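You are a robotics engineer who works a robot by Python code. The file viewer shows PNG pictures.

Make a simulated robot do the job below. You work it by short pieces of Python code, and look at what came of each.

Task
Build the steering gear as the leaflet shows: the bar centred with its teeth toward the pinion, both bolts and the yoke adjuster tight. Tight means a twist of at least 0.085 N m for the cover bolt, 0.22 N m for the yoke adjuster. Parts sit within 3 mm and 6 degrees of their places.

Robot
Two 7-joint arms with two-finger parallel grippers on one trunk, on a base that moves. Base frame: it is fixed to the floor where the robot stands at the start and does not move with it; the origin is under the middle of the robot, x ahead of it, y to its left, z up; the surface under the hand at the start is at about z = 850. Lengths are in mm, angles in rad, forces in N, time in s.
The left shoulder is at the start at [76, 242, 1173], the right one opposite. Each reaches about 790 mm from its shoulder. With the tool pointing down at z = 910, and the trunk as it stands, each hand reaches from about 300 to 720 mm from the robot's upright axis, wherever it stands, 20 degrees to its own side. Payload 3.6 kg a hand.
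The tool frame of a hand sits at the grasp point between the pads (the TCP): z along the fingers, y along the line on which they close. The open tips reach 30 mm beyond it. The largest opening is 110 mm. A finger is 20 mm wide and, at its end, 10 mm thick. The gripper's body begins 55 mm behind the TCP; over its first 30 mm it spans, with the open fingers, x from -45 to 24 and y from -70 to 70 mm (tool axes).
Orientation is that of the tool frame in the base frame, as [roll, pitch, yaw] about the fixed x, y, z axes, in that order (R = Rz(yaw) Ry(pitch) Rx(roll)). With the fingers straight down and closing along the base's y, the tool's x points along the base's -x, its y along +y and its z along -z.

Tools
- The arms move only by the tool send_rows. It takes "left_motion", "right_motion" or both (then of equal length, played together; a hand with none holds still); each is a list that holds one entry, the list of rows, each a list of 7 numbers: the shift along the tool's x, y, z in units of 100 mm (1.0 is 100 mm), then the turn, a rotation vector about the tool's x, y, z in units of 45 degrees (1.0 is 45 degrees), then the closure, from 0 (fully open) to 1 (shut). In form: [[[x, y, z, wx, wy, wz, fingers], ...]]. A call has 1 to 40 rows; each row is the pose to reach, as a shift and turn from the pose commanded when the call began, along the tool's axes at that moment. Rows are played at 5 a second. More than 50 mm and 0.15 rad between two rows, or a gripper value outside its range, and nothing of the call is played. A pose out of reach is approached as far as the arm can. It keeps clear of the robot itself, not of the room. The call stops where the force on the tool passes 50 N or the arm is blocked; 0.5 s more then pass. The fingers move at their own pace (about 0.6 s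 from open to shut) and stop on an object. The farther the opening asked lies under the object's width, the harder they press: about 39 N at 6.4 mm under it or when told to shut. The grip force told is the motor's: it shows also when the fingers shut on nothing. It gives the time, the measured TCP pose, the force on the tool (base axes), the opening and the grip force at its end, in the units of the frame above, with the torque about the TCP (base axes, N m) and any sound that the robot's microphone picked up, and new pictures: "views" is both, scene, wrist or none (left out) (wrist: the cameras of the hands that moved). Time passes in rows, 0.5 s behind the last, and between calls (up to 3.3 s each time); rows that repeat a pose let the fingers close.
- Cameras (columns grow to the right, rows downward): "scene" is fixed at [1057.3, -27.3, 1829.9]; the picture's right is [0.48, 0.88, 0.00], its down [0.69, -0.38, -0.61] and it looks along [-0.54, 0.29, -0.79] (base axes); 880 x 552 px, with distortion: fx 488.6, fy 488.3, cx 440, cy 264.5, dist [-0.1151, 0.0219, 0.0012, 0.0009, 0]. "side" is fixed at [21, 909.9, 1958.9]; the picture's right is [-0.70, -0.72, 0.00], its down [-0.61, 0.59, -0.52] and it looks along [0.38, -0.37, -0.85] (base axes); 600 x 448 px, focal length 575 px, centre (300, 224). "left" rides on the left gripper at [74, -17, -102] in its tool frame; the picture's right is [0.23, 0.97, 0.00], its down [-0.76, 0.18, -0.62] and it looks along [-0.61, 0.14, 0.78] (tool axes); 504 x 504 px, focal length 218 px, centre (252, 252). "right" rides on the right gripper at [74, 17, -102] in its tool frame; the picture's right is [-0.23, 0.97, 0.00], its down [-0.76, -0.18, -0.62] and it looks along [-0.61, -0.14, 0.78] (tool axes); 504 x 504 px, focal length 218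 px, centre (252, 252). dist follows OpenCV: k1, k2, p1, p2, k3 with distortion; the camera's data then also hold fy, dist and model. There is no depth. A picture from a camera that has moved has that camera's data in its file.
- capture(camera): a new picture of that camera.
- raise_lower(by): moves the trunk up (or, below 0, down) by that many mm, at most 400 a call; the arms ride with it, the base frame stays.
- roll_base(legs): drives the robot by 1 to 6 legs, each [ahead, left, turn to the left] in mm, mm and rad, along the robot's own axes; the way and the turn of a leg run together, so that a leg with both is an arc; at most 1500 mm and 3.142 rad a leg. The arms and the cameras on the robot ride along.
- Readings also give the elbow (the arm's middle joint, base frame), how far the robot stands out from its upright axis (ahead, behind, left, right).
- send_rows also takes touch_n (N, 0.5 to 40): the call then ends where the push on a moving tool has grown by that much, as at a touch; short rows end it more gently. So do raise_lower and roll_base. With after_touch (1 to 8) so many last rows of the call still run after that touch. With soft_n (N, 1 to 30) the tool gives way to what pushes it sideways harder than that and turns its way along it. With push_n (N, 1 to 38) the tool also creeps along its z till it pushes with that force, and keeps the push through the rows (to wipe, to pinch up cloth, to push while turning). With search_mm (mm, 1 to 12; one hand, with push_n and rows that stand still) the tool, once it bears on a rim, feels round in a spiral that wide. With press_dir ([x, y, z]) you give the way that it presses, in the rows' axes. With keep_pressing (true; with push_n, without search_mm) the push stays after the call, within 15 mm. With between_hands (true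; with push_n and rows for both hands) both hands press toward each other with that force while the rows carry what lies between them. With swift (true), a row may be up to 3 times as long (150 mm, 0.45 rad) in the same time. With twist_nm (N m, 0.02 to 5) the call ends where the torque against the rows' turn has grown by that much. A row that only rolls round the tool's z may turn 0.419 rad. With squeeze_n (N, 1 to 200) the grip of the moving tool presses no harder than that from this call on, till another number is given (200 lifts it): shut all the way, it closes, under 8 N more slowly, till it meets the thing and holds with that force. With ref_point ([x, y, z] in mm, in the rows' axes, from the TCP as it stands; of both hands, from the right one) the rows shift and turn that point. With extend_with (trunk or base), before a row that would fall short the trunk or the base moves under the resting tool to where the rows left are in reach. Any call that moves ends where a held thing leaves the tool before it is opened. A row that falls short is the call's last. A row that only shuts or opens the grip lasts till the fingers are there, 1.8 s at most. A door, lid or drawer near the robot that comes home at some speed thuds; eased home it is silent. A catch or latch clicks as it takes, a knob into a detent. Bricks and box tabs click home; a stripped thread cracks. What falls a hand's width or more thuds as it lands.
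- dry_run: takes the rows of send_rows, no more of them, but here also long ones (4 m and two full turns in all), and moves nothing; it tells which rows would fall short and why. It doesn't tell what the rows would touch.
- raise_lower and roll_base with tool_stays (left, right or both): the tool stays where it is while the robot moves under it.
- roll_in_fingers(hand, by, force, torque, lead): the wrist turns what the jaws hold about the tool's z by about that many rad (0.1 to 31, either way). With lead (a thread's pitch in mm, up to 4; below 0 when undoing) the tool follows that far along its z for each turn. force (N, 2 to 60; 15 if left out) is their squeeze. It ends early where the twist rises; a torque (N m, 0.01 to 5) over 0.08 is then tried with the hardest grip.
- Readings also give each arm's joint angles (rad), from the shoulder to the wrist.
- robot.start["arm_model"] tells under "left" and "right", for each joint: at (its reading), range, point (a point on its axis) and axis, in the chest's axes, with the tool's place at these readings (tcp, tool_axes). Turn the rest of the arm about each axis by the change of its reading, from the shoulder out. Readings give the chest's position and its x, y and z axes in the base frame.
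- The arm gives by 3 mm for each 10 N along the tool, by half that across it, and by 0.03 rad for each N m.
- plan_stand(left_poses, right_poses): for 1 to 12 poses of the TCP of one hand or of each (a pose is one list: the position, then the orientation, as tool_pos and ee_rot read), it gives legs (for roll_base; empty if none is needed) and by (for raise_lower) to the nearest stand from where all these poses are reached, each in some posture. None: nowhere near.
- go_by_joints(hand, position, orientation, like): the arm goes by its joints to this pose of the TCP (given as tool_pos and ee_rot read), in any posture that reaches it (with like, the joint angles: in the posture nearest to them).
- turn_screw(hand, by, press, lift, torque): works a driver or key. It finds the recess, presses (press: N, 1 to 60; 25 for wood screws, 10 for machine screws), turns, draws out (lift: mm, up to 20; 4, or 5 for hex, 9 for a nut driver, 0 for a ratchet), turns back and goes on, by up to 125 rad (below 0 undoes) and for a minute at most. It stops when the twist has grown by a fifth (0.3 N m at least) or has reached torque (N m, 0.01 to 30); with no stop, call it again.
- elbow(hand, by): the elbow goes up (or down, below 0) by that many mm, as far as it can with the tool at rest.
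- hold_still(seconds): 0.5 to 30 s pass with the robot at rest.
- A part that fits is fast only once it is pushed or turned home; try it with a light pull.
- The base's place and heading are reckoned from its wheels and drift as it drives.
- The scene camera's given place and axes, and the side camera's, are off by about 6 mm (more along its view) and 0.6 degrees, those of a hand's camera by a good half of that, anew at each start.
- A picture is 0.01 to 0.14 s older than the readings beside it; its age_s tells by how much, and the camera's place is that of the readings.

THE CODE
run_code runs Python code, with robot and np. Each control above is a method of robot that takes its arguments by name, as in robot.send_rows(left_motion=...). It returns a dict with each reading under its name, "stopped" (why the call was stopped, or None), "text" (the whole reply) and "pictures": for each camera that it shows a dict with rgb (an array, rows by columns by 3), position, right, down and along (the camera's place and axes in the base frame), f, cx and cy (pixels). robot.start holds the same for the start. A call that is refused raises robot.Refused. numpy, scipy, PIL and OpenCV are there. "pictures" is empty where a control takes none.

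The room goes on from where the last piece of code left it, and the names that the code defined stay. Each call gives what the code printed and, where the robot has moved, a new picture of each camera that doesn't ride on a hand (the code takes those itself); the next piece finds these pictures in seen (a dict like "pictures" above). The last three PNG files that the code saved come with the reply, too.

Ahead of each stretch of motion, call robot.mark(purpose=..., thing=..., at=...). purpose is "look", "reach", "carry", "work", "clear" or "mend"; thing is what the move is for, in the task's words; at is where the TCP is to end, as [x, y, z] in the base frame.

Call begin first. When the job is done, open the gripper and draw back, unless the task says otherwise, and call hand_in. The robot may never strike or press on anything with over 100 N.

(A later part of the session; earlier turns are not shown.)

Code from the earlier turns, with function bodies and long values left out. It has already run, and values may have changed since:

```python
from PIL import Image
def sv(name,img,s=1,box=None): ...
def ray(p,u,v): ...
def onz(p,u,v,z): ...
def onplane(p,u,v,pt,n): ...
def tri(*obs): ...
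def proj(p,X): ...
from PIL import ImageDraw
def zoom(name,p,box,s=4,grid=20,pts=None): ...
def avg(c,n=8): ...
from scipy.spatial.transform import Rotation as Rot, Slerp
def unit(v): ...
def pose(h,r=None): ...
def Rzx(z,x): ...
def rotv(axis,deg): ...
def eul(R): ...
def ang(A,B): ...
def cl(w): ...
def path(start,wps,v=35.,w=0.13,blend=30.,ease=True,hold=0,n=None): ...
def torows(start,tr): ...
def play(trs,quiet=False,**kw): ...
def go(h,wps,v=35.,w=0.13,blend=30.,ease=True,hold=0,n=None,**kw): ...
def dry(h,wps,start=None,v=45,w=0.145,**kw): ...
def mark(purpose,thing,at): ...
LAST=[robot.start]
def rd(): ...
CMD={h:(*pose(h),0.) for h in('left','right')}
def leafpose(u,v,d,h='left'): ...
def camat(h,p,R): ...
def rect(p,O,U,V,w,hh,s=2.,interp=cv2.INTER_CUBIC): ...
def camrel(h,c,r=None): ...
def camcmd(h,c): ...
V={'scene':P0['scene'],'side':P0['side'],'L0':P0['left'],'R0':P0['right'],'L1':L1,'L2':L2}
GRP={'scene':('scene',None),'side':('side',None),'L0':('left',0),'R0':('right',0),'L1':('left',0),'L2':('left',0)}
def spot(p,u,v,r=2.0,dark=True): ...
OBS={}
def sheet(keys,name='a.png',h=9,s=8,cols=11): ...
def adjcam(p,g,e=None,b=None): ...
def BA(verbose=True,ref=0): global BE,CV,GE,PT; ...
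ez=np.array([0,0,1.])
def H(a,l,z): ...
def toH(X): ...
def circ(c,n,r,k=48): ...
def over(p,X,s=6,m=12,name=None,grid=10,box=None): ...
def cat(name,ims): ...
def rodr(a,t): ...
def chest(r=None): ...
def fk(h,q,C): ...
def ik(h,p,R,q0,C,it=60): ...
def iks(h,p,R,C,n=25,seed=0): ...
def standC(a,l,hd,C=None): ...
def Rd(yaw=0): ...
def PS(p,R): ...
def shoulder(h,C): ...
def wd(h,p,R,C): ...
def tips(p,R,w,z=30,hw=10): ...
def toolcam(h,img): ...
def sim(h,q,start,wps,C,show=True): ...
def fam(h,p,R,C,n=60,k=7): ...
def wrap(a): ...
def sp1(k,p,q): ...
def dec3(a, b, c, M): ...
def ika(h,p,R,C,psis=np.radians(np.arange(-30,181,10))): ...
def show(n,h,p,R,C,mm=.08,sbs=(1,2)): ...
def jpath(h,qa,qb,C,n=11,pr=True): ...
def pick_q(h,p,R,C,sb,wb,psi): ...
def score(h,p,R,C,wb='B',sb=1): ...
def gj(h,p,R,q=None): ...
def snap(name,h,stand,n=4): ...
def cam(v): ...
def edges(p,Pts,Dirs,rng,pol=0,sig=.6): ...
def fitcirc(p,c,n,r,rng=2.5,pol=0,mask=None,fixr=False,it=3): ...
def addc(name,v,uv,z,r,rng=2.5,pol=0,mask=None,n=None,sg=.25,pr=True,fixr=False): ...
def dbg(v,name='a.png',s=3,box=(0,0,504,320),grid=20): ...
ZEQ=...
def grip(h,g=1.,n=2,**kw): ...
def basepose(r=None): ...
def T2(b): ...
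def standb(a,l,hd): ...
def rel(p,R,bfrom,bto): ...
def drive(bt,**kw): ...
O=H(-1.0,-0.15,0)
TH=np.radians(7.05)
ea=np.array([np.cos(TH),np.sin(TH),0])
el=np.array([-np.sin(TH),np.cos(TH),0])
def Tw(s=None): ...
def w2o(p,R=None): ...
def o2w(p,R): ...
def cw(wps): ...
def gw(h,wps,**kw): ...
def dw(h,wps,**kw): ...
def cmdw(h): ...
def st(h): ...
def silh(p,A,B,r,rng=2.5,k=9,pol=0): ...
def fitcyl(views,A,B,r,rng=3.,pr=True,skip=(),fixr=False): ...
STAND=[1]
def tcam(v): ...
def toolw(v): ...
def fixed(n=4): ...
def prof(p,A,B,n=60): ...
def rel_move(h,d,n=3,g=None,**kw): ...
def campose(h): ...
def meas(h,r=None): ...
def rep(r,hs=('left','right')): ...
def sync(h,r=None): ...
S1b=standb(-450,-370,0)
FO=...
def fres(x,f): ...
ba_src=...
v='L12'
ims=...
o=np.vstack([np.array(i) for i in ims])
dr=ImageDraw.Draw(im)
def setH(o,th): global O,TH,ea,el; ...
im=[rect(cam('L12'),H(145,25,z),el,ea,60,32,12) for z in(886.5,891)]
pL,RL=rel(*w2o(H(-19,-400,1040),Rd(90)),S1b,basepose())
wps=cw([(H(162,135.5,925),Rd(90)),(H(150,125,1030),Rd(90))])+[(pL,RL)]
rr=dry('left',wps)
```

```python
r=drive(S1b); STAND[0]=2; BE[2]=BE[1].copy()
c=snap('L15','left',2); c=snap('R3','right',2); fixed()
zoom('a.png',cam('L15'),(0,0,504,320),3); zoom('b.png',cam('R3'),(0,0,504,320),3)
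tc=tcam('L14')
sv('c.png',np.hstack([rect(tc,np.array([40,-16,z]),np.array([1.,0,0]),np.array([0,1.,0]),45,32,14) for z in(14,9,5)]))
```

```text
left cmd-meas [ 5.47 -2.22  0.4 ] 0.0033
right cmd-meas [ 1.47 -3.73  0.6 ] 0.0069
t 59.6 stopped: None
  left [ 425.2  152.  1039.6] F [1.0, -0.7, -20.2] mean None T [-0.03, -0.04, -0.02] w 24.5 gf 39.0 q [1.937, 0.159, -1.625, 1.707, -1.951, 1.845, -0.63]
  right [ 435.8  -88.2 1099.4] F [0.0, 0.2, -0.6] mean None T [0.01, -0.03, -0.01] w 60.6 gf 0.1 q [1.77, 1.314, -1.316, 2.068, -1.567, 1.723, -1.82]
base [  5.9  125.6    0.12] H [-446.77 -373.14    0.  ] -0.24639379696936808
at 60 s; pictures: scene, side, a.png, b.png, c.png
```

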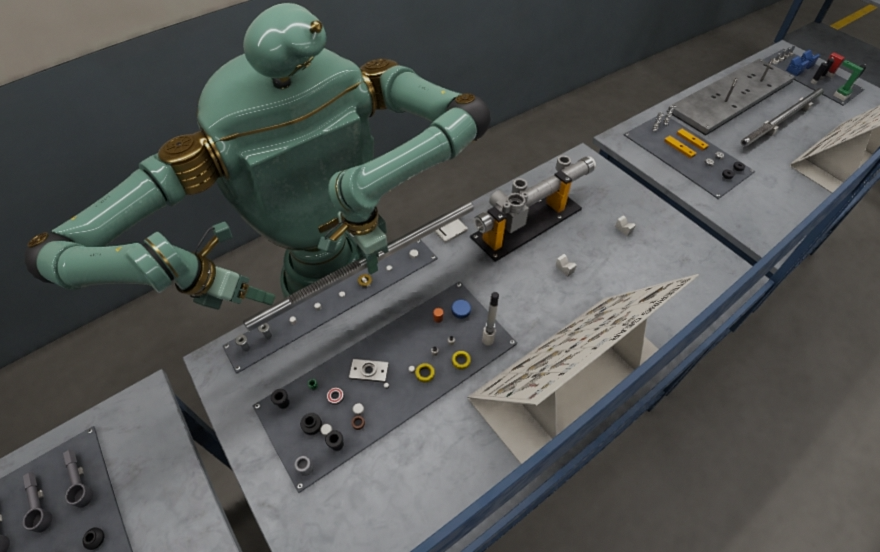

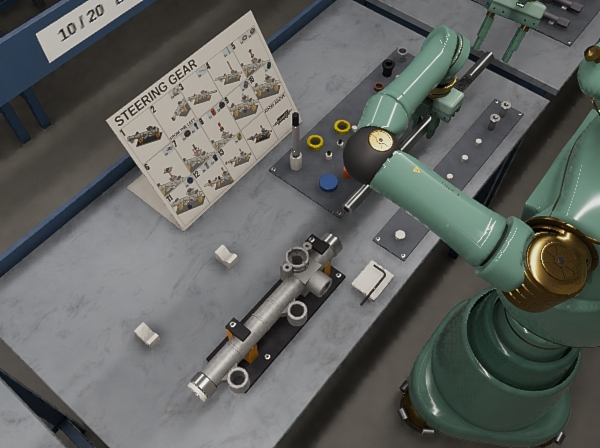

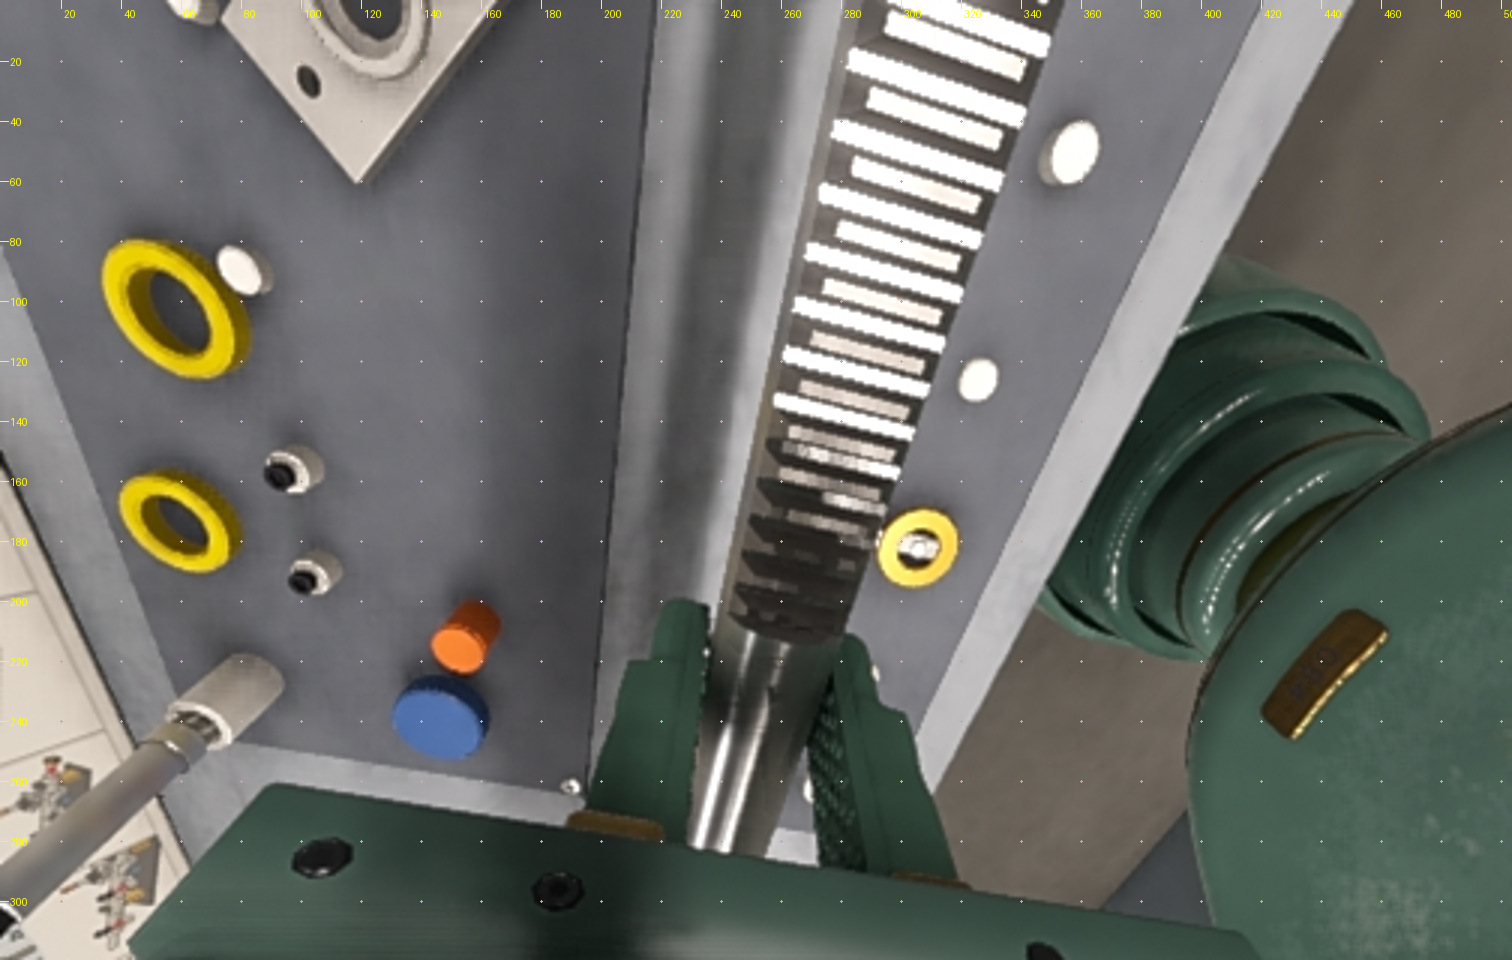

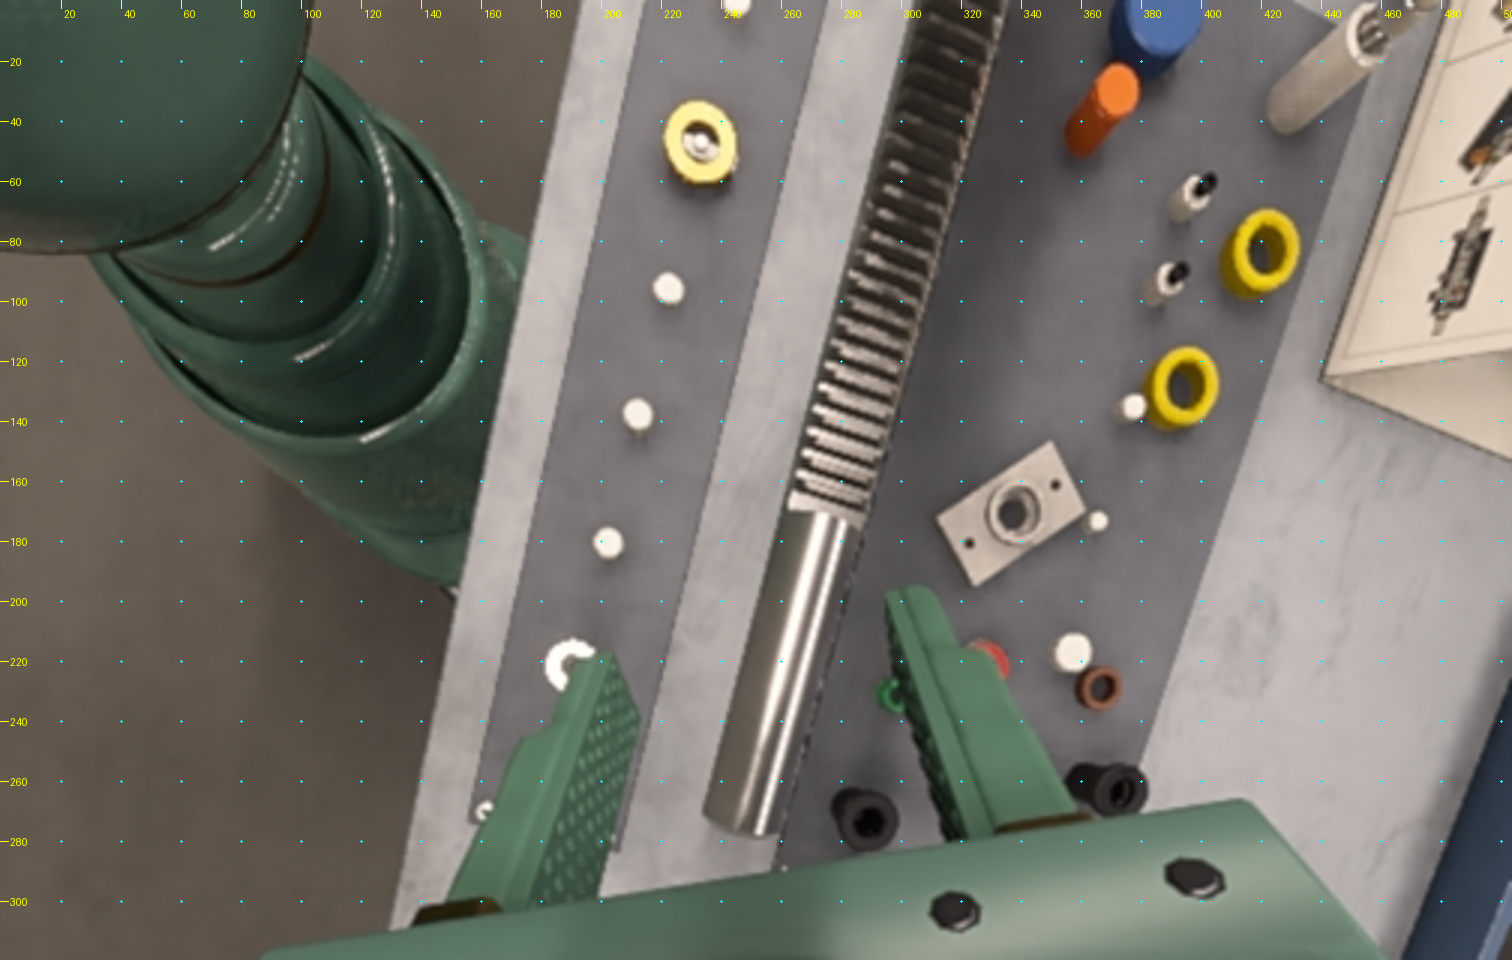

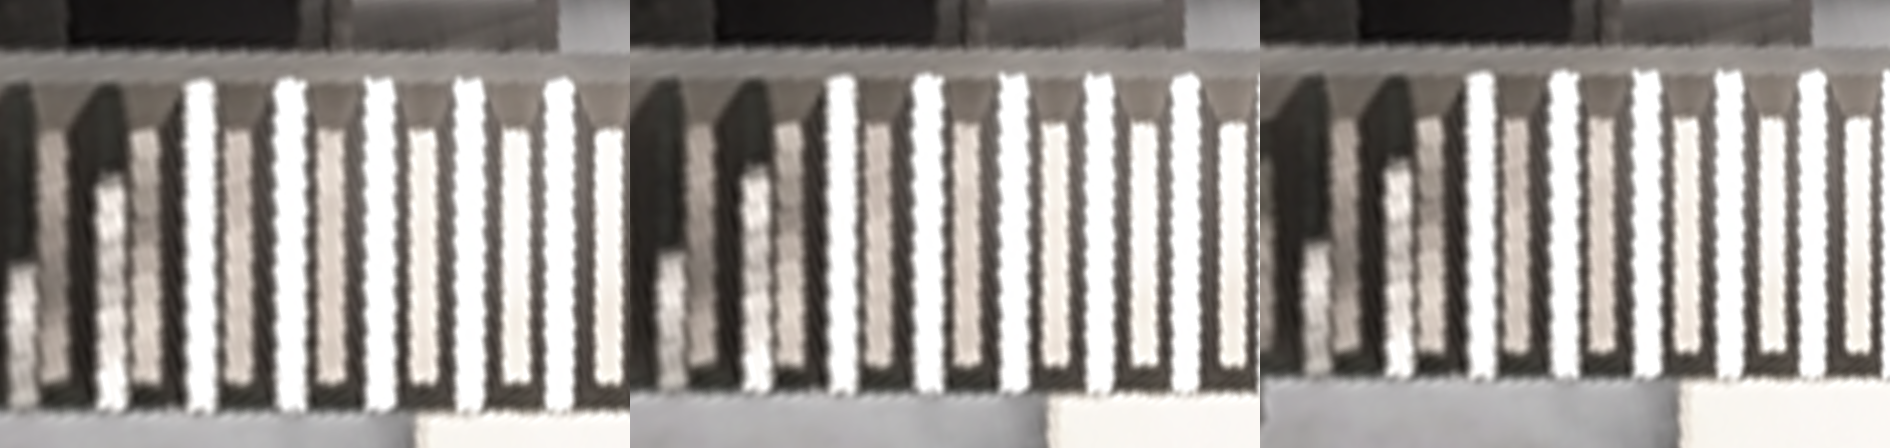

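```python
v='L15'
for n,uv,z,r,pol in[('cv2',(102.3,26.5),861,3.3,1),('pg2',(79,89.7),862,6.5,-1),('washer',(305.5,182),862.5,16.7,-1),('sA',(189.7,261.7),855,4.3,-1),('orange',(152.5,216.7),882,11,-1),('p3',(325.5,126),860,7,-1),('p4',(358,50),868,7,-1)]:
    addc(n,v,uv,z,r,1.5,pol,sg=.3,pr=False)
OBS[('b1',v)]=(99.5,193.3,.4);OBS[('b2',v)]=(92.3,158.5,.4)
v='R3'
for n,uv,z,r,pol in[('cv2',(351.5,161),861,3.3,1),('cv1',(322.7,180.7),861,3.3,1),('pg2',(377.7,135),862,6.5,-1),('pg1',(365.7,173),862,5.1,-1),('washer',(233,47),862.5,16.7,-1),('p3',(222.5,95.5),860,7,-1),('p4',(212,137.5),868,7,-1),('p5',(202.3,180.3),868,7,-1),('pg3',(357.3,216.7),862,10,-1)]:
    addc(n,v,uv,z,r,1.5,pol,sg=.3,pr=False)
OBS[('p3','R0')]=(271.7,145,.4);OBS[('p4','R0')]=(235.7,160.3,.4);OBS[('p5','R0')]=(202,173,.4);OBS[('pg3','R0')]=(259.3,273.7,.4);OBS[('pg3','scene')]=(357.5,407.3,.4)
OBS[('p3','scene')]=(341.7,293,.4);OBS[('p4','scene')]=(316.5,305,.4);OBS[('p5','scene')]=(292.3,318.7,.4)
OBS[('seal','R3')]=(366.3,228.8,.4);OBS[('bb1','R3')]=(289.7,273.7,.4);OBS[('bb2','R3')]=(374,263,.4);OBS[('orange','R3')]=(372.5,29,.5);OBS[('b1','R3')]=(402.3,60,.5);OBS[('b2','R3')]=(393.3,89.7,.5)
BA(); setH((PT['hR']+PT['hL'])/2,6.95); print(toH(PT['clL']),toH(PT['clR']))
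for v in('L15','R3'): print(toH(toolw(v)[0]),np.degrees(Rot.from_matrix(toolw(v)[1]@Rd(90).T).as_rotvec()))
st('left')
fitcyl(['sc','sd'],H(-19,-175,1026),H(-19,-135,1026),12.6,rng=5)
fitcyl(['sc','sd','R3'],H(-19,-665,1026),H(-19,-600,1026),12.6,rng=5)
fitcyl(['sc','sd','R2'],H(-19,-88,942),H(-19,-74,942),23.4)
X=np.vstack([circ(H(-19,l,1026),el,12.6) for l in(-128,-200)]+[circ(H(-19,-94,942),el,15)])
cat('a.png',[over(cam('sc'),X,9,8),over(cam('sd'),X,9,8)])
```

```text
{'scene': array([5.02, 5.98, 7.31, 0.31, 0.27, 0.58]), 'side': array([-1.21,  0.7 ,  7.57,  0.02, -0.06, -0.26]), 'left': array([-0.7 ,  0.83, -0.57, -0.06, -0.01,  0.1 ]), 'right': array([ 1.07, -1.07,  0.03, -0.37, -0.11,  0.05])} {1: array([ 5.05, -4.89,  0.58]), 2: array([ 3.24, -1.56,  0.76])} finger [ 9.28 29.71  0.44] 0.2527989994259129
L0 rms 0.32 []
L12 rms 0.06 []
L15 rms 0.24 []
L3 rms 0.21 []
L4 rms 0.32 []
L6 rms 0.10 []
L7 rms 0.77 [('blue', 1.1), ('clL', 1.0), ('ear1', 1.1)]
R0 rms 0.29 []
R1 rms 0.18 []
R2 rms 0.17 []
R3 rms 0.23 []
scene rms 0.33 []
side rms 0.34 []
[  7.71 174.45 973.44] [  7.84 -55.11 973.31]
[ -21.83 -398.59 1039.51] [-0.04  0.13 -0.16]
[ -37.54 -637.74 1098.14] [   5.62   41.34 -144.91]
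   H cmd [ -21.28 -398.29 1048.  ] meas [ -20.88 -398.49 1039.6 ] F(a,l,z) [  0.91  -0.82 -20.2 ] T [-0.03 -0.04 -0.02]
cyl [ -22.39 -155.   1018.56] r 9.72 [(('sc', 0), 0.1, 0.6), (('sc', 1), 0.1, 0.4), (('sd', 0), -3.5, 2.2), (('sd', 1), -0.7, 1.5)]
cyl [ -24.01 -632.5  1021.74] r 10.35 [(('sc', 0), 0.6, 1.5), (('sd', 0), 4.9, 1.6), (('sd', 1), -0.7, 0.6), (('R3', 0), -0.0, 0.2), (('R3', 1), 0.1, 0.3)]
cyl [-18.87 -81.   941.95] r 23.56 [(('sc', 0), -0.1, 0.7), (('sc', 1), -0.1, 0.6), (('sd', 0), -0.3, 1.0), (('sd', 1), -0.0, 0.4), (('R2', 0), 0.6, 1.0), (('R2', 1), 0.1, 0.6)]
at 60 s; pictures: a.png
```

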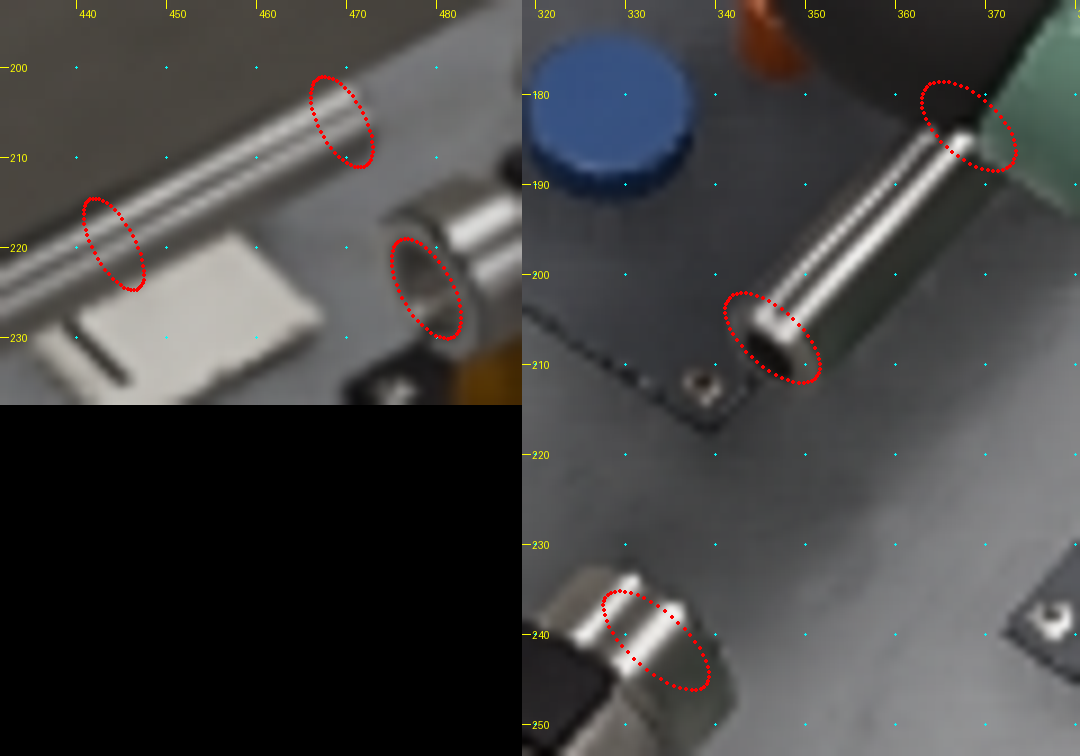

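```python
LOAD={'left':np.array([0,0,-20.]),'right':np.zeros(3)}
def sync(h,r=None):
    r=r or LAST[0]; p,R=meas(h,r); F=np.array(r[h+'_force'],float)-LOAD[h]; Ft=R.T@F; Ft[np.abs(Ft)<1.3]=0
    CMD[h]=(p-R@(Ft*[.2,.2,.4]),R,CMD[h][2])
def syncv(v):
    h=GRP[v][0]; p,R=w2o(*toolw(v)); CMD[h]=(p,R,CMD[h][2])
syncv('L15'); syncv('R3')
print(toH(toolw('L13')[0]))
for v in('L13','L15'):
    for xa,xb in((75,100),(35,60),(8,20)):
        o=silh(tcam(v),[xa,.4,15],[xb,.4,15],12.7,1.2); print(v,xa,[(round(float(N[1])),round(float(t),2),round(float(s),2)) for N,t,s,w,_ in o])
A0,Z0=-18.9,942.0
BG={k:V[k]['rgb'].copy() for k in('sc','sd')}
r=gw('left',[(H(A0,-379,Z0+15.3),Rd(90))],v=22,hold=1)
c=snap('L16','left',2); fixed(8)
def xs(v,l0,l1,a=A0,z=Z0,w=32,s=10,img=None):
    p=dict(cam(v)); 
    if img is not None: p['rgb']=img
    d=p['position']-H(a,(l0+l1)/2,z); d=unit(d-el*(d@el)); n=np.cross(d,el); n=n*np.sign(n@ea)
    im=Image.fromarray(rect(p,H(a,l0,z)+n*w,el,-n,l1-l0,2*w,s)); dr=ImageDraw.Draw(im)
    for t in(-23.5,-12.6,12.6,23.5):
        for x in range(0,im.width,24): dr.line([x,(w+t)*s,x+5,(w+t)*s],fill=(255,0,0))
    for l in range(int(np.ceil(l0/10))*10,int(l1),10): dr.line([(l-l0)*s,0,(l-l0)*s,12],fill=(255,255,0)); dr.text(((l-l0)*s+2,12),str(l),fill=(255,255,0))
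    print(v,'up in picture =',toH(n+O)); return im
cat('a.png',[xs('sc',-150,-70),xs('sd',-150,-70)])
```

```text
[161.14 134.66 895.37]
L13 75 [(1, -0.07, 0.18), (-1, 0.21, 0.04)]
L13 35 [(1, -0.21, 0.08), (-1, 0.15, 0.05)]
L13 8 [(1, 0.16, 0.36), (-1, 0.08, 0.27)]
L15 75 [(1, 0.07, 0.02), (-1, -0.14, 0.03)]
L15 35 [(1, -0.0, 0.11), (-1, -0.16, 0.07)]
L15 8 [(1, 0.33, 0.28), (-1, 0.27, 0.49)]
t 61.6 stopped: None
  left [425.6 173.1 957.3] F [-0.3, 0.3, -19.6] mean None T [-0.01, 0.02, 0.0] w 24.5 gf 39.3 q [1.791, 0.213, -1.724, 1.766, -2.056, 1.707, -0.56]
   H cmd [ -18.9 -379.   957.3] meas [ -18.2  -377.56  957.3 ] F(a,l,z) [ -0.26   0.33 -19.6 ] T [-0.01  0.02  0.  ]
sc up in picture = [ 0.83 -0.   -0.56]
sd up in picture = [0.95 0.   0.3 ]
at 62 s; pictures: scene, side, a.png
```

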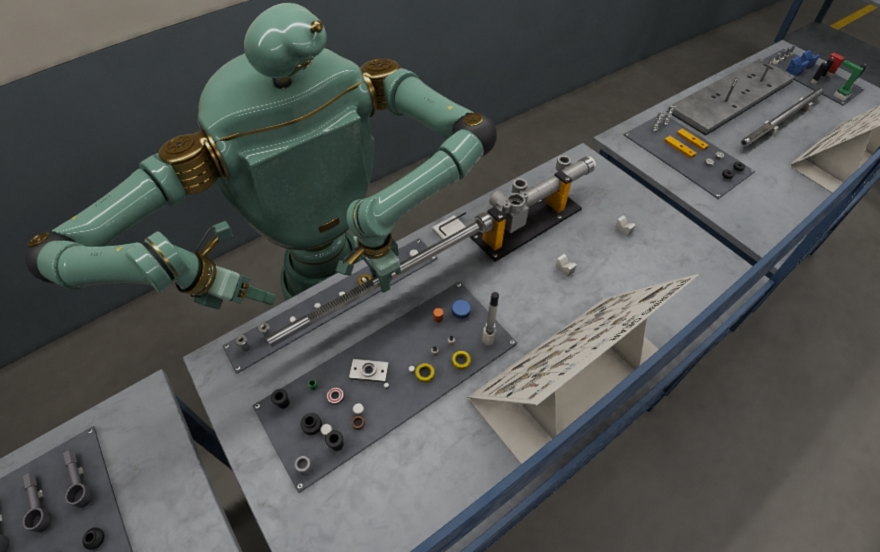

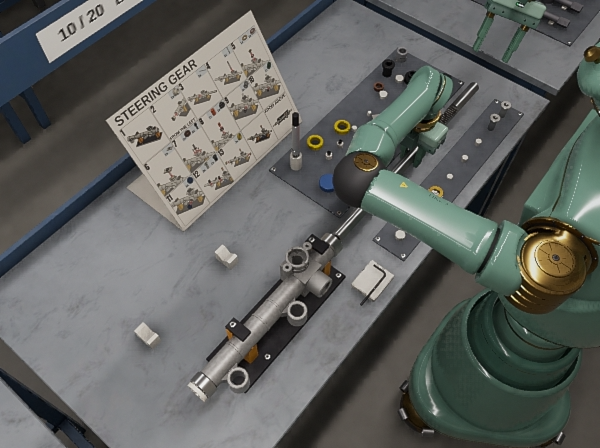

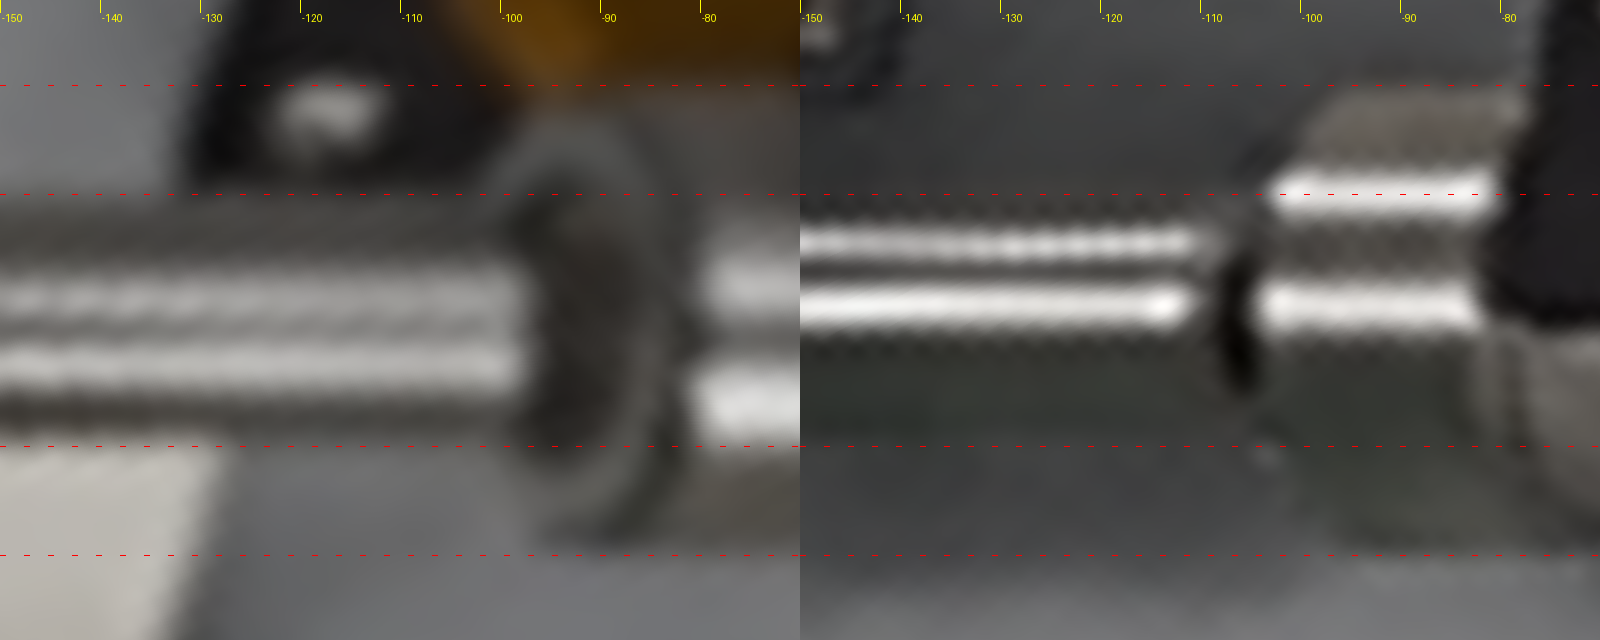

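```python
cat('a.png',[xs('sc',-660,-590,w=22),xs('sd',-660,-590,w=22)])
Rr=Rzx(el,ez)
N=40
tl=path(CMD['left'],cw([(H(A0-.7,-372,Z0+15.0),Rd(90)),(H(A0-.7,-340,Z0+15.0),Rd(90)),(H(A0-.7,-113,Z0+15.0),Rd(90))]),v=[4,4,9],blend=0,ease=False,n=N)
tr=[CMD['right']]*8+path(CMD['right'],cw([(H(A0-4,-520,1010),Rzx(el-.3*ez,ez)),(H(A0,-450,Z0),Rr,cl(50))]),n=N-8,blend=60)
rr=robot.dry_run(left_motion=[torows(CMD['left'],tl)],right_motion=[torows(CMD['right'],tr)]); print(rr['text'])
if 'every row' in rr['text']:
    mark('carry','bar',H(A0,-113,957))
    r=play({'left':tl,'right':tr},touch_n=15); st('left'); st('right')
    c=snap('R4','right',2); zoom('b.png',cam('R4'),(130,40,380,300),4)
```

```text
sc up in picture = [ 0.83 -0.   -0.56]
sd up in picture = [0.95 0.   0.3 ]
every row is in reach
t 75.3 stopped: None
  left [396.7 438.1 957.2] F [0.4, 0.1, -20.4] mean None T [0.07, 0.0, -0.08] w 24.5 gf 39.0 q [1.913, 1.019, -1.88, 2.098, -2.07, 1.67, -1.023]
  right [433.   99.7 942.1] F [0.7, -0.2, 0.7] mean None T [0.02, -0.03, 0.0] w 50.6 gf 0.0 q [0.855, 0.901, -1.194, 1.826, -0.574, 0.819, -2.082]
   H cmd [ -19.6 -113.   957. ] meas [ -18.38 -110.99  957.2 ] F(a,l,z) [  0.41   0.05 -20.4 ] T [ 0.07 -0.01 -0.08]
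   H cmd [ -18.9 -450.   942. ] meas [ -18.76 -451.33  942.1 ] F(a,l,z) [ 0.67 -0.28  0.7 ] T [ 0.02 -0.03  0.  ]
at 75 s; pictures: scene, side, a.png, b.png
```

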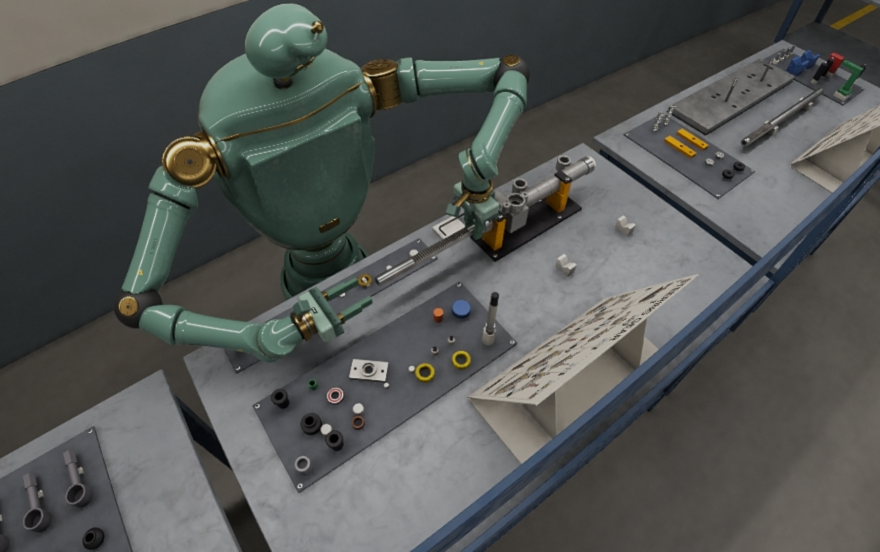

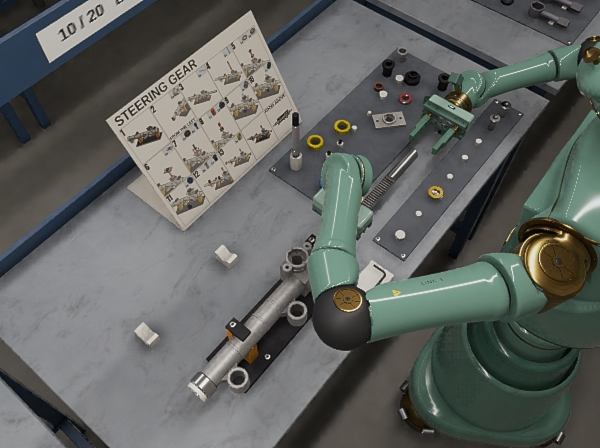

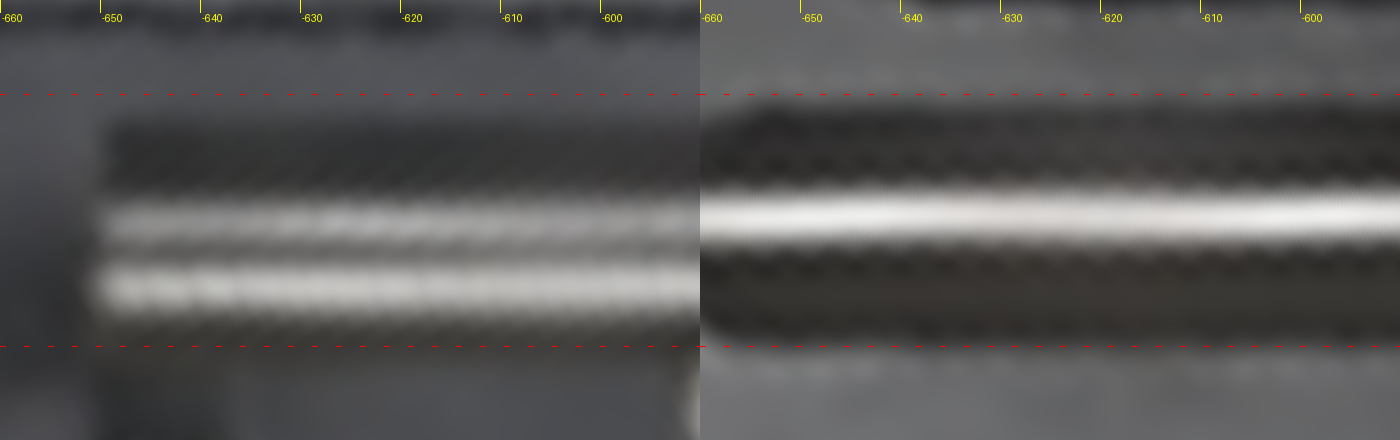

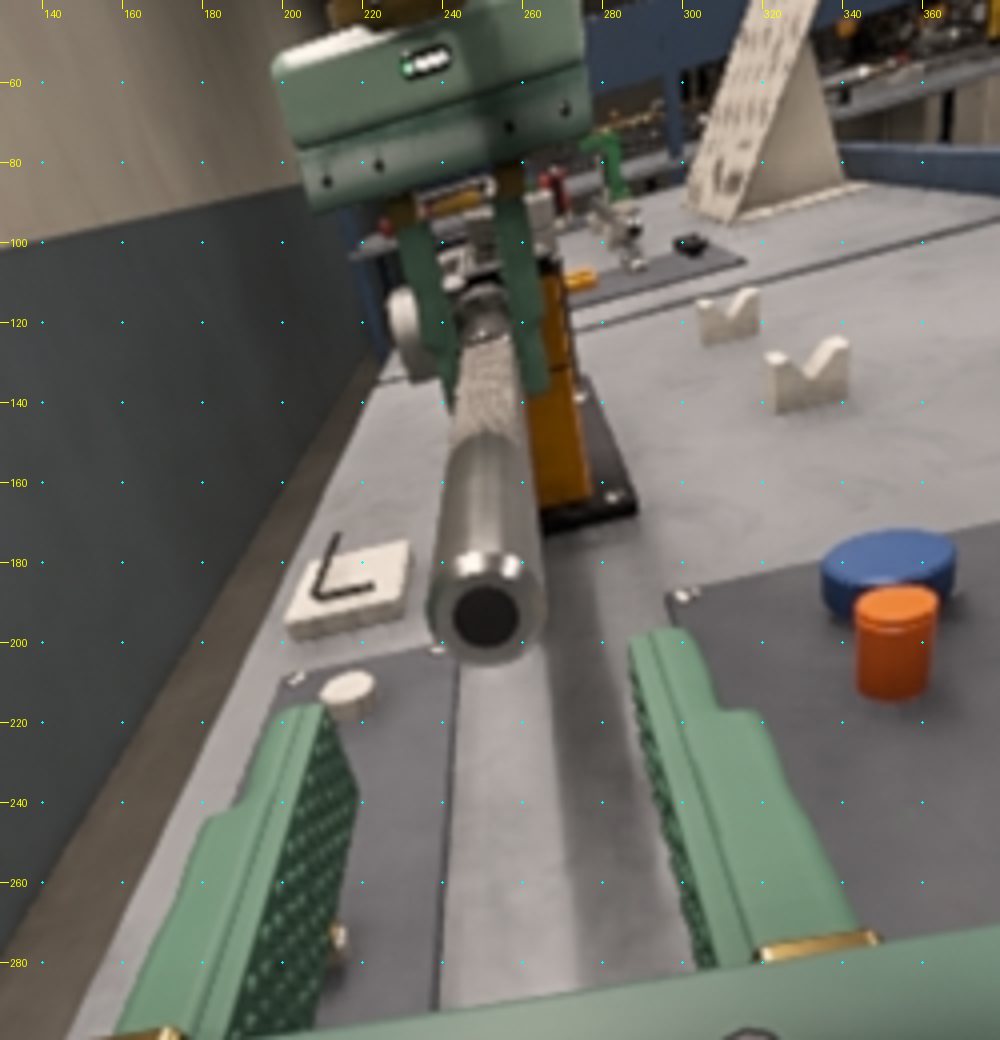

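```python
v='R4'
for n,uv in dict(fD=(282.5,163.5),sA=(300,188.2),tA=(238.5,201.6),tB=(203.3,209),orange=(353.6,190.6)).items(): OBS[(n,v)]=(*uv,.4)
addc('p1',v,(216.3,211),PT['p1'][2],11,1.5,-1,mask=lambda d:d@el>-.2)
BA(False); print(BE, toH(toolw('R4')[0]))
for l in(-384,-386,-388): c,r_,s=fitcirc(cam('R4'),H(A0,l,Z0),el,7,2.5,1); print(toH(c),r_,s)
for l in(-384,-386,-388): c,r_,s=fitcirc(cam('R4'),H(A0,l,Z0),el,12.3,2,0,mask=lambda d:d[2]<0.1); print(toH(c),r_,s)
fixed(6)
cat('a.png',[xs('sc',-410,-340,w=22),xs('sd',-410,-340,w=22)])
for x in([0,0,1],[1,0,0]): show('R','right',*w2o(H(A0,-392,Z0),Rzx(el,ez if x[2] else ea)),chest(),sbs=(1,))
```

```text
p1 R4 H [ -97.78 -235.82  863.18] r 10.53 s 0.43
{1: array([ 4.88, -4.87,  0.59]), 2: array([ 3.45, -1.81,  0.75])} [ -19.57 -451.88  942.1 ]
[ -19.62 -384.    943.16] 6.759662728408006 0.06170299113500059
[ -19.4  -386.    944.04] 6.679618003975583 0.06092373902994926
[ -19.19 -388.    942.41] 8.520721440265655 0.5244039277376514
[ -19.25 -384.    944.48] 12.48187759129739 0.13486263445107335
[ -19.8  -386.    940.82] 11.512463017362185 0.6271951780432479
[ -19.77 -388.    941.37] 11.32862874800316 0.4237117074815059
sc up in picture = [ 0.83 -0.   -0.56]
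sd up in picture = [0.95 0.   0.3 ]
R 
    1A psi -20 .. 110 (14) best 80 [ 1.01  0.78 -1.4   1.82 -0.39  0.63 -2.14] [-187. -811. 1016.]
    1B psi -20 .. 130 (13) best 40 [ 0.46  0.49 -0.6   1.82  2.28 -1.07  2.11] [-265. -743.  909.]
R 
    1A psi -20 .. 130 (16) best 80 [ 1.01  0.78 -1.4   1.82 -0.39  0.63 -0.57] [-187. -811. 1016.]
    1B psi -20 .. 130 (13) best 30 [ 0.38  0.37 -0.46  1.82  2.2  -1.24 -2.49] [-280. -713.  891.]
at 75 s; pictures: a.png
```

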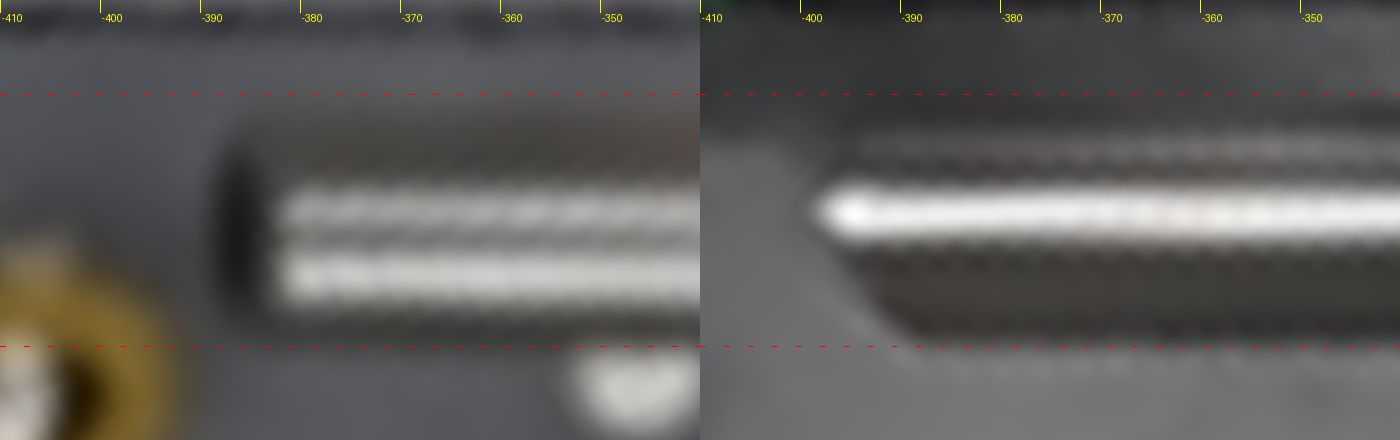

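```python
syncv('R4')
mark('reach','bar',H(-19.2,-391,943.5))
r=gw('right',[(H(-19.2,-391,943.4),Rr,cl(36))],v=22)
r=grip('right',1.,1); st('right'); st('left')
c=snap('R5','right',2); zoom('b.png',cam('R5'),(160,100,340,280),5)
print(fitcirc(tcam('R5'),[0,0,4.5],ez,6.7,2.5,1))
```

```text
t 76.9 stopped: None
  right [427.2 159.8 945.1] F [-0.3, -0.9, 0.4] mean None T [0.03, 0.01, -0.01] w 35.5 gf 0.0 q [0.885, 0.756, -1.236, 1.824, -0.607, 0.654, -1.974]
   H cmd [ -19.2 -391.   943.4] meas [ -17.93 -391.26  945.1 ] F(a,l,z) [-0.41 -0.86  0.4 ] T [ 0.03  0.01 -0.01]
t 77.4 stopped: None
  right [427.3 160.  945.1] F [0.0, -0.9, -0.3] mean [0.39, -0.48, -0.12] T [0.01, 0.01, 0.0] w 24.7 gf 39.2 q [0.885, 0.754, -1.237, 1.824, -0.607, 0.653, -1.972]
   H cmd [ -19.2 -391.   943.4] meas [ -17.81 -391.07  945.1 ] F(a,l,z) [-0.11 -0.89 -0.3 ] T [0.01 0.01 0.  ]
   H cmd [ -19.41 -113.3   957.  ] meas [ -18.27 -111.08  957.2 ] F(a,l,z) [  0.52   0.94 -19.1 ] T [ 0.01 -0.01 -0.1 ]
(array([-0.63,  0.29,  4.5 ]), np.float64(8.279761634949544), np.float64(0.39226153858671375))
at 77 s; pictures: scene, side, b.png
```

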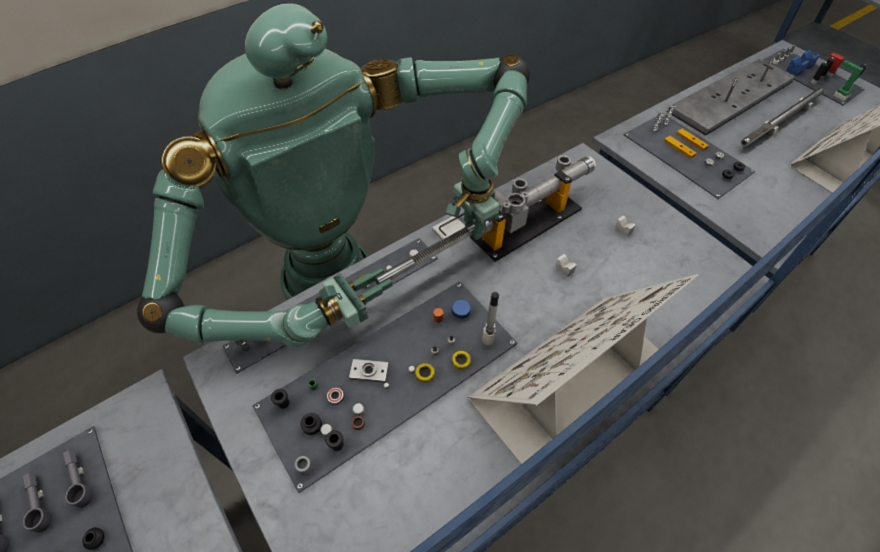

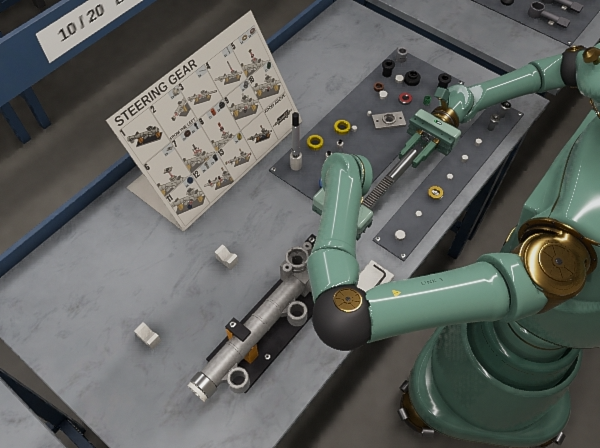

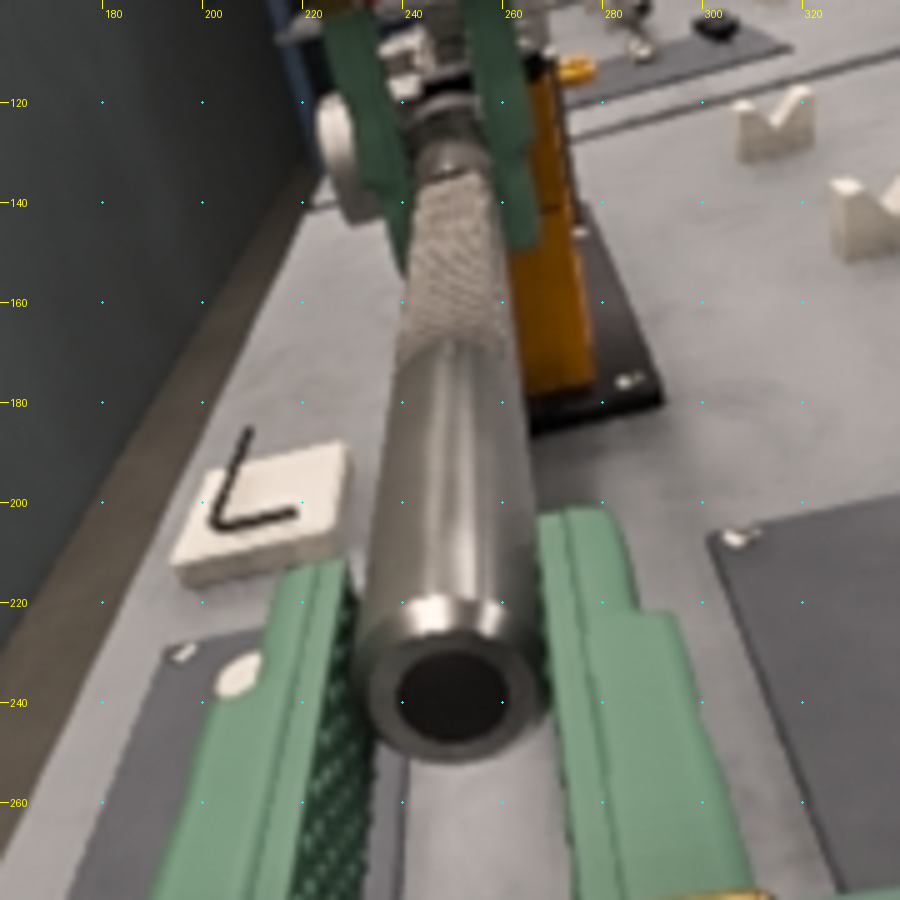

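```python
tc=tcam('R5'); c0=onplane(tc,250,238.7,[0,0,4.5],ez); cE,r_,s=fitcirc(tc,c0,ez,6.7,1.2,1); print(cE,r_,s)
LOAD['left']=np.zeros(3)
p,R,g=CMD['left']
tl=[(p,R,cl(50))]*2+path((p,R,cl(50)),cw([(H(-19,-118,1030),Rd(90)),(H(110,-190,1100),Rd(40)),(H(200,-244.5,1085),Rd(0),cl(45))]),v=30,blend=50)
p,R,g=CMD['right']; Rr2=rotv(el,91.3)@Rr
tr=[(p,R,g)]*6+path((p,R,g),cw([(H(-19.2,-330,942.9),rotv(el,60)@Rr),(H(-19.0,-267,942.3),Rr2)]),v=12,w=.125,blend=0)
n=max(len(tl),len(tr)); tl+=[tl[-1]]*(n-len(tl)); tr+=[tr[-1]]*(n-len(tr))
rr=robot.dry_run(left_motion=[torows(CMD['left'],tl)],right_motion=[torows(CMD['right'],tr)]); print(n,rr['text'])
if 'every row' in rr['text']:
    mark('work','bar',H(-19,-267,942))
    r=play({'left':tl,'right':tr}); st('left'); st('right')
    c=snap('R6','right',2); zoom('b.png',cam('R6'),(160,80,340,280),5); fixed(6)
    cat('a.png',[xs('sc',260,340),xs('sd',260,340)])
```

```text
[ 1.11 -0.31  4.5 ] 6.767105973329847 0.05
22 left hand would fall short: row 18, 19, 20, 21, 22 (row 18: joint 7 at its end (1 is at the shoulder); short by 17.0 mm and 0.105 rad; another posture of the arm reaches the last pose; with extend_with the robot looks for a place from which the rows are in reach)
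at 77 s; pictures: scene, side
```

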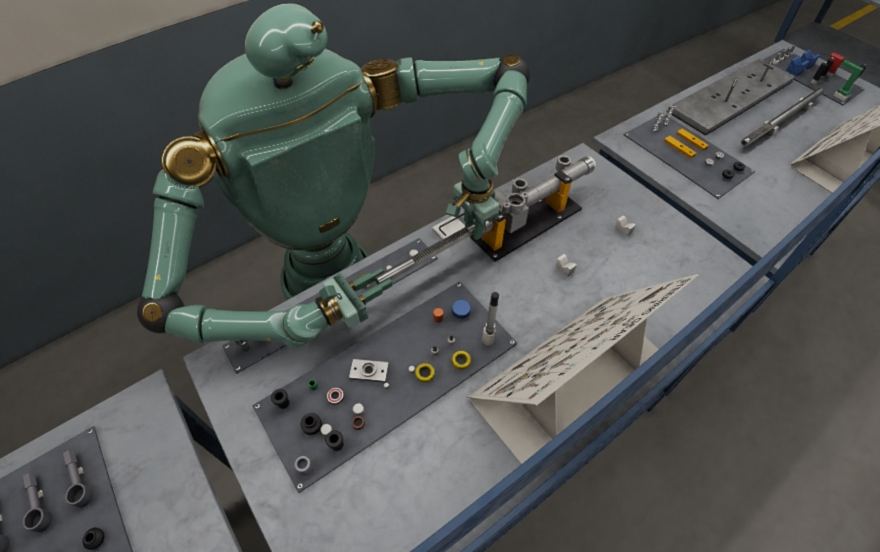

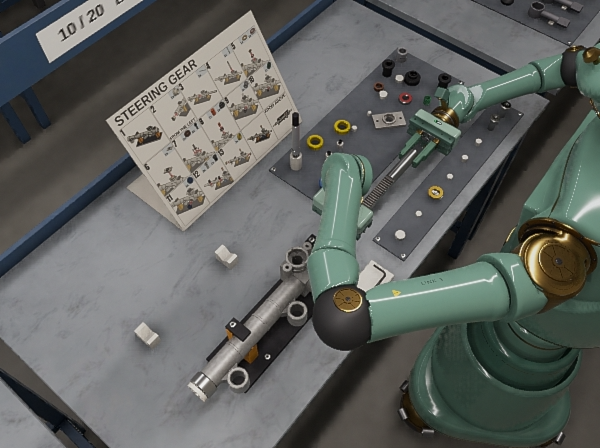

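```python
p,R,g=CMD['left']
tl=[(p,R,cl(50))]*2+path((p,R,cl(50)),cw([(H(-19,-118,1030),Rd(90)),(H(110,-190,1100),Rd(90)),(H(196,-244.5,1085),Rd(90),cl(45))]),v=30,blend=50)
p,R,g=CMD['right']
tr=[(p,R,g)]*6+path((p,R,g),cw([(H(-19.8,-330,942.6),rotv(el,60)@Rr),(H(-20.0,-267,941.6),Rr2)]),v=12,w=.125,blend=0)
n=max(len(tl),len(tr)); tl+=[tl[-1]]*(n-len(tl)); tr+=[tr[-1]]*(n-len(tr))
rr=robot.dry_run(left_motion=[torows(CMD['left'],tl)],right_motion=[torows(CMD['right'],tr)]); print(n,rr['text'])
if 'every row' in rr['text']:
    mark('work','bar',H(-19,-267,942))
    r=play({'left':tl,'right':tr}); st('left'); st('right')
    c=snap('R6','right',2); zoom('b.png',cam('R6'),(160,80,340,280),5); fixed(6)
    cat('a.png',[xs('sc',260,340),xs('sd',260,340)])
    c=snap('L17','left',2); zoom('c.png',cam('L17'),(0,0,504,320),3)
```

```text
22 every row is in reach
t 83.1 stopped: None
  left [ 625.6  330.4 1085.6] F [0.7, -0.5, 0.3] mean None T [0.01, -0.03, 0.01] w 46.2 gf 0.1 q [1.997, 0.108, -1.864, 0.661, -1.855, 1.988, -1.712]
  right [413.9 281.8 944. ] F [-1.1, -6.6, 0.5] mean None T [-0.07, 0.01, -0.15] w 24.7 gf 38.9 q [1.152, 0.443, -1.59, 1.688, -0.002, 0.365, -0.738]
   H cmd [ 196.  -244.5 1085. ] meas [ 197.74 -243.09 1085.6 ] F(a,l,z) [ 0.63 -0.58  0.3 ] T [ 0.01 -0.03  0.01]
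   H cmd [ -20.  -267.   941.6] meas [ -17.98 -268.54  944.  ] F(a,l,z) [-1.89 -6.42  0.5 ] T [-0.07  0.02 -0.15]
sc up in picture = [ 0.83 -0.   -0.56]
sd up in picture = [0.95 0.   0.3 ]
at 83 s; pictures: scene, side, b.png, a.png, c.png
```

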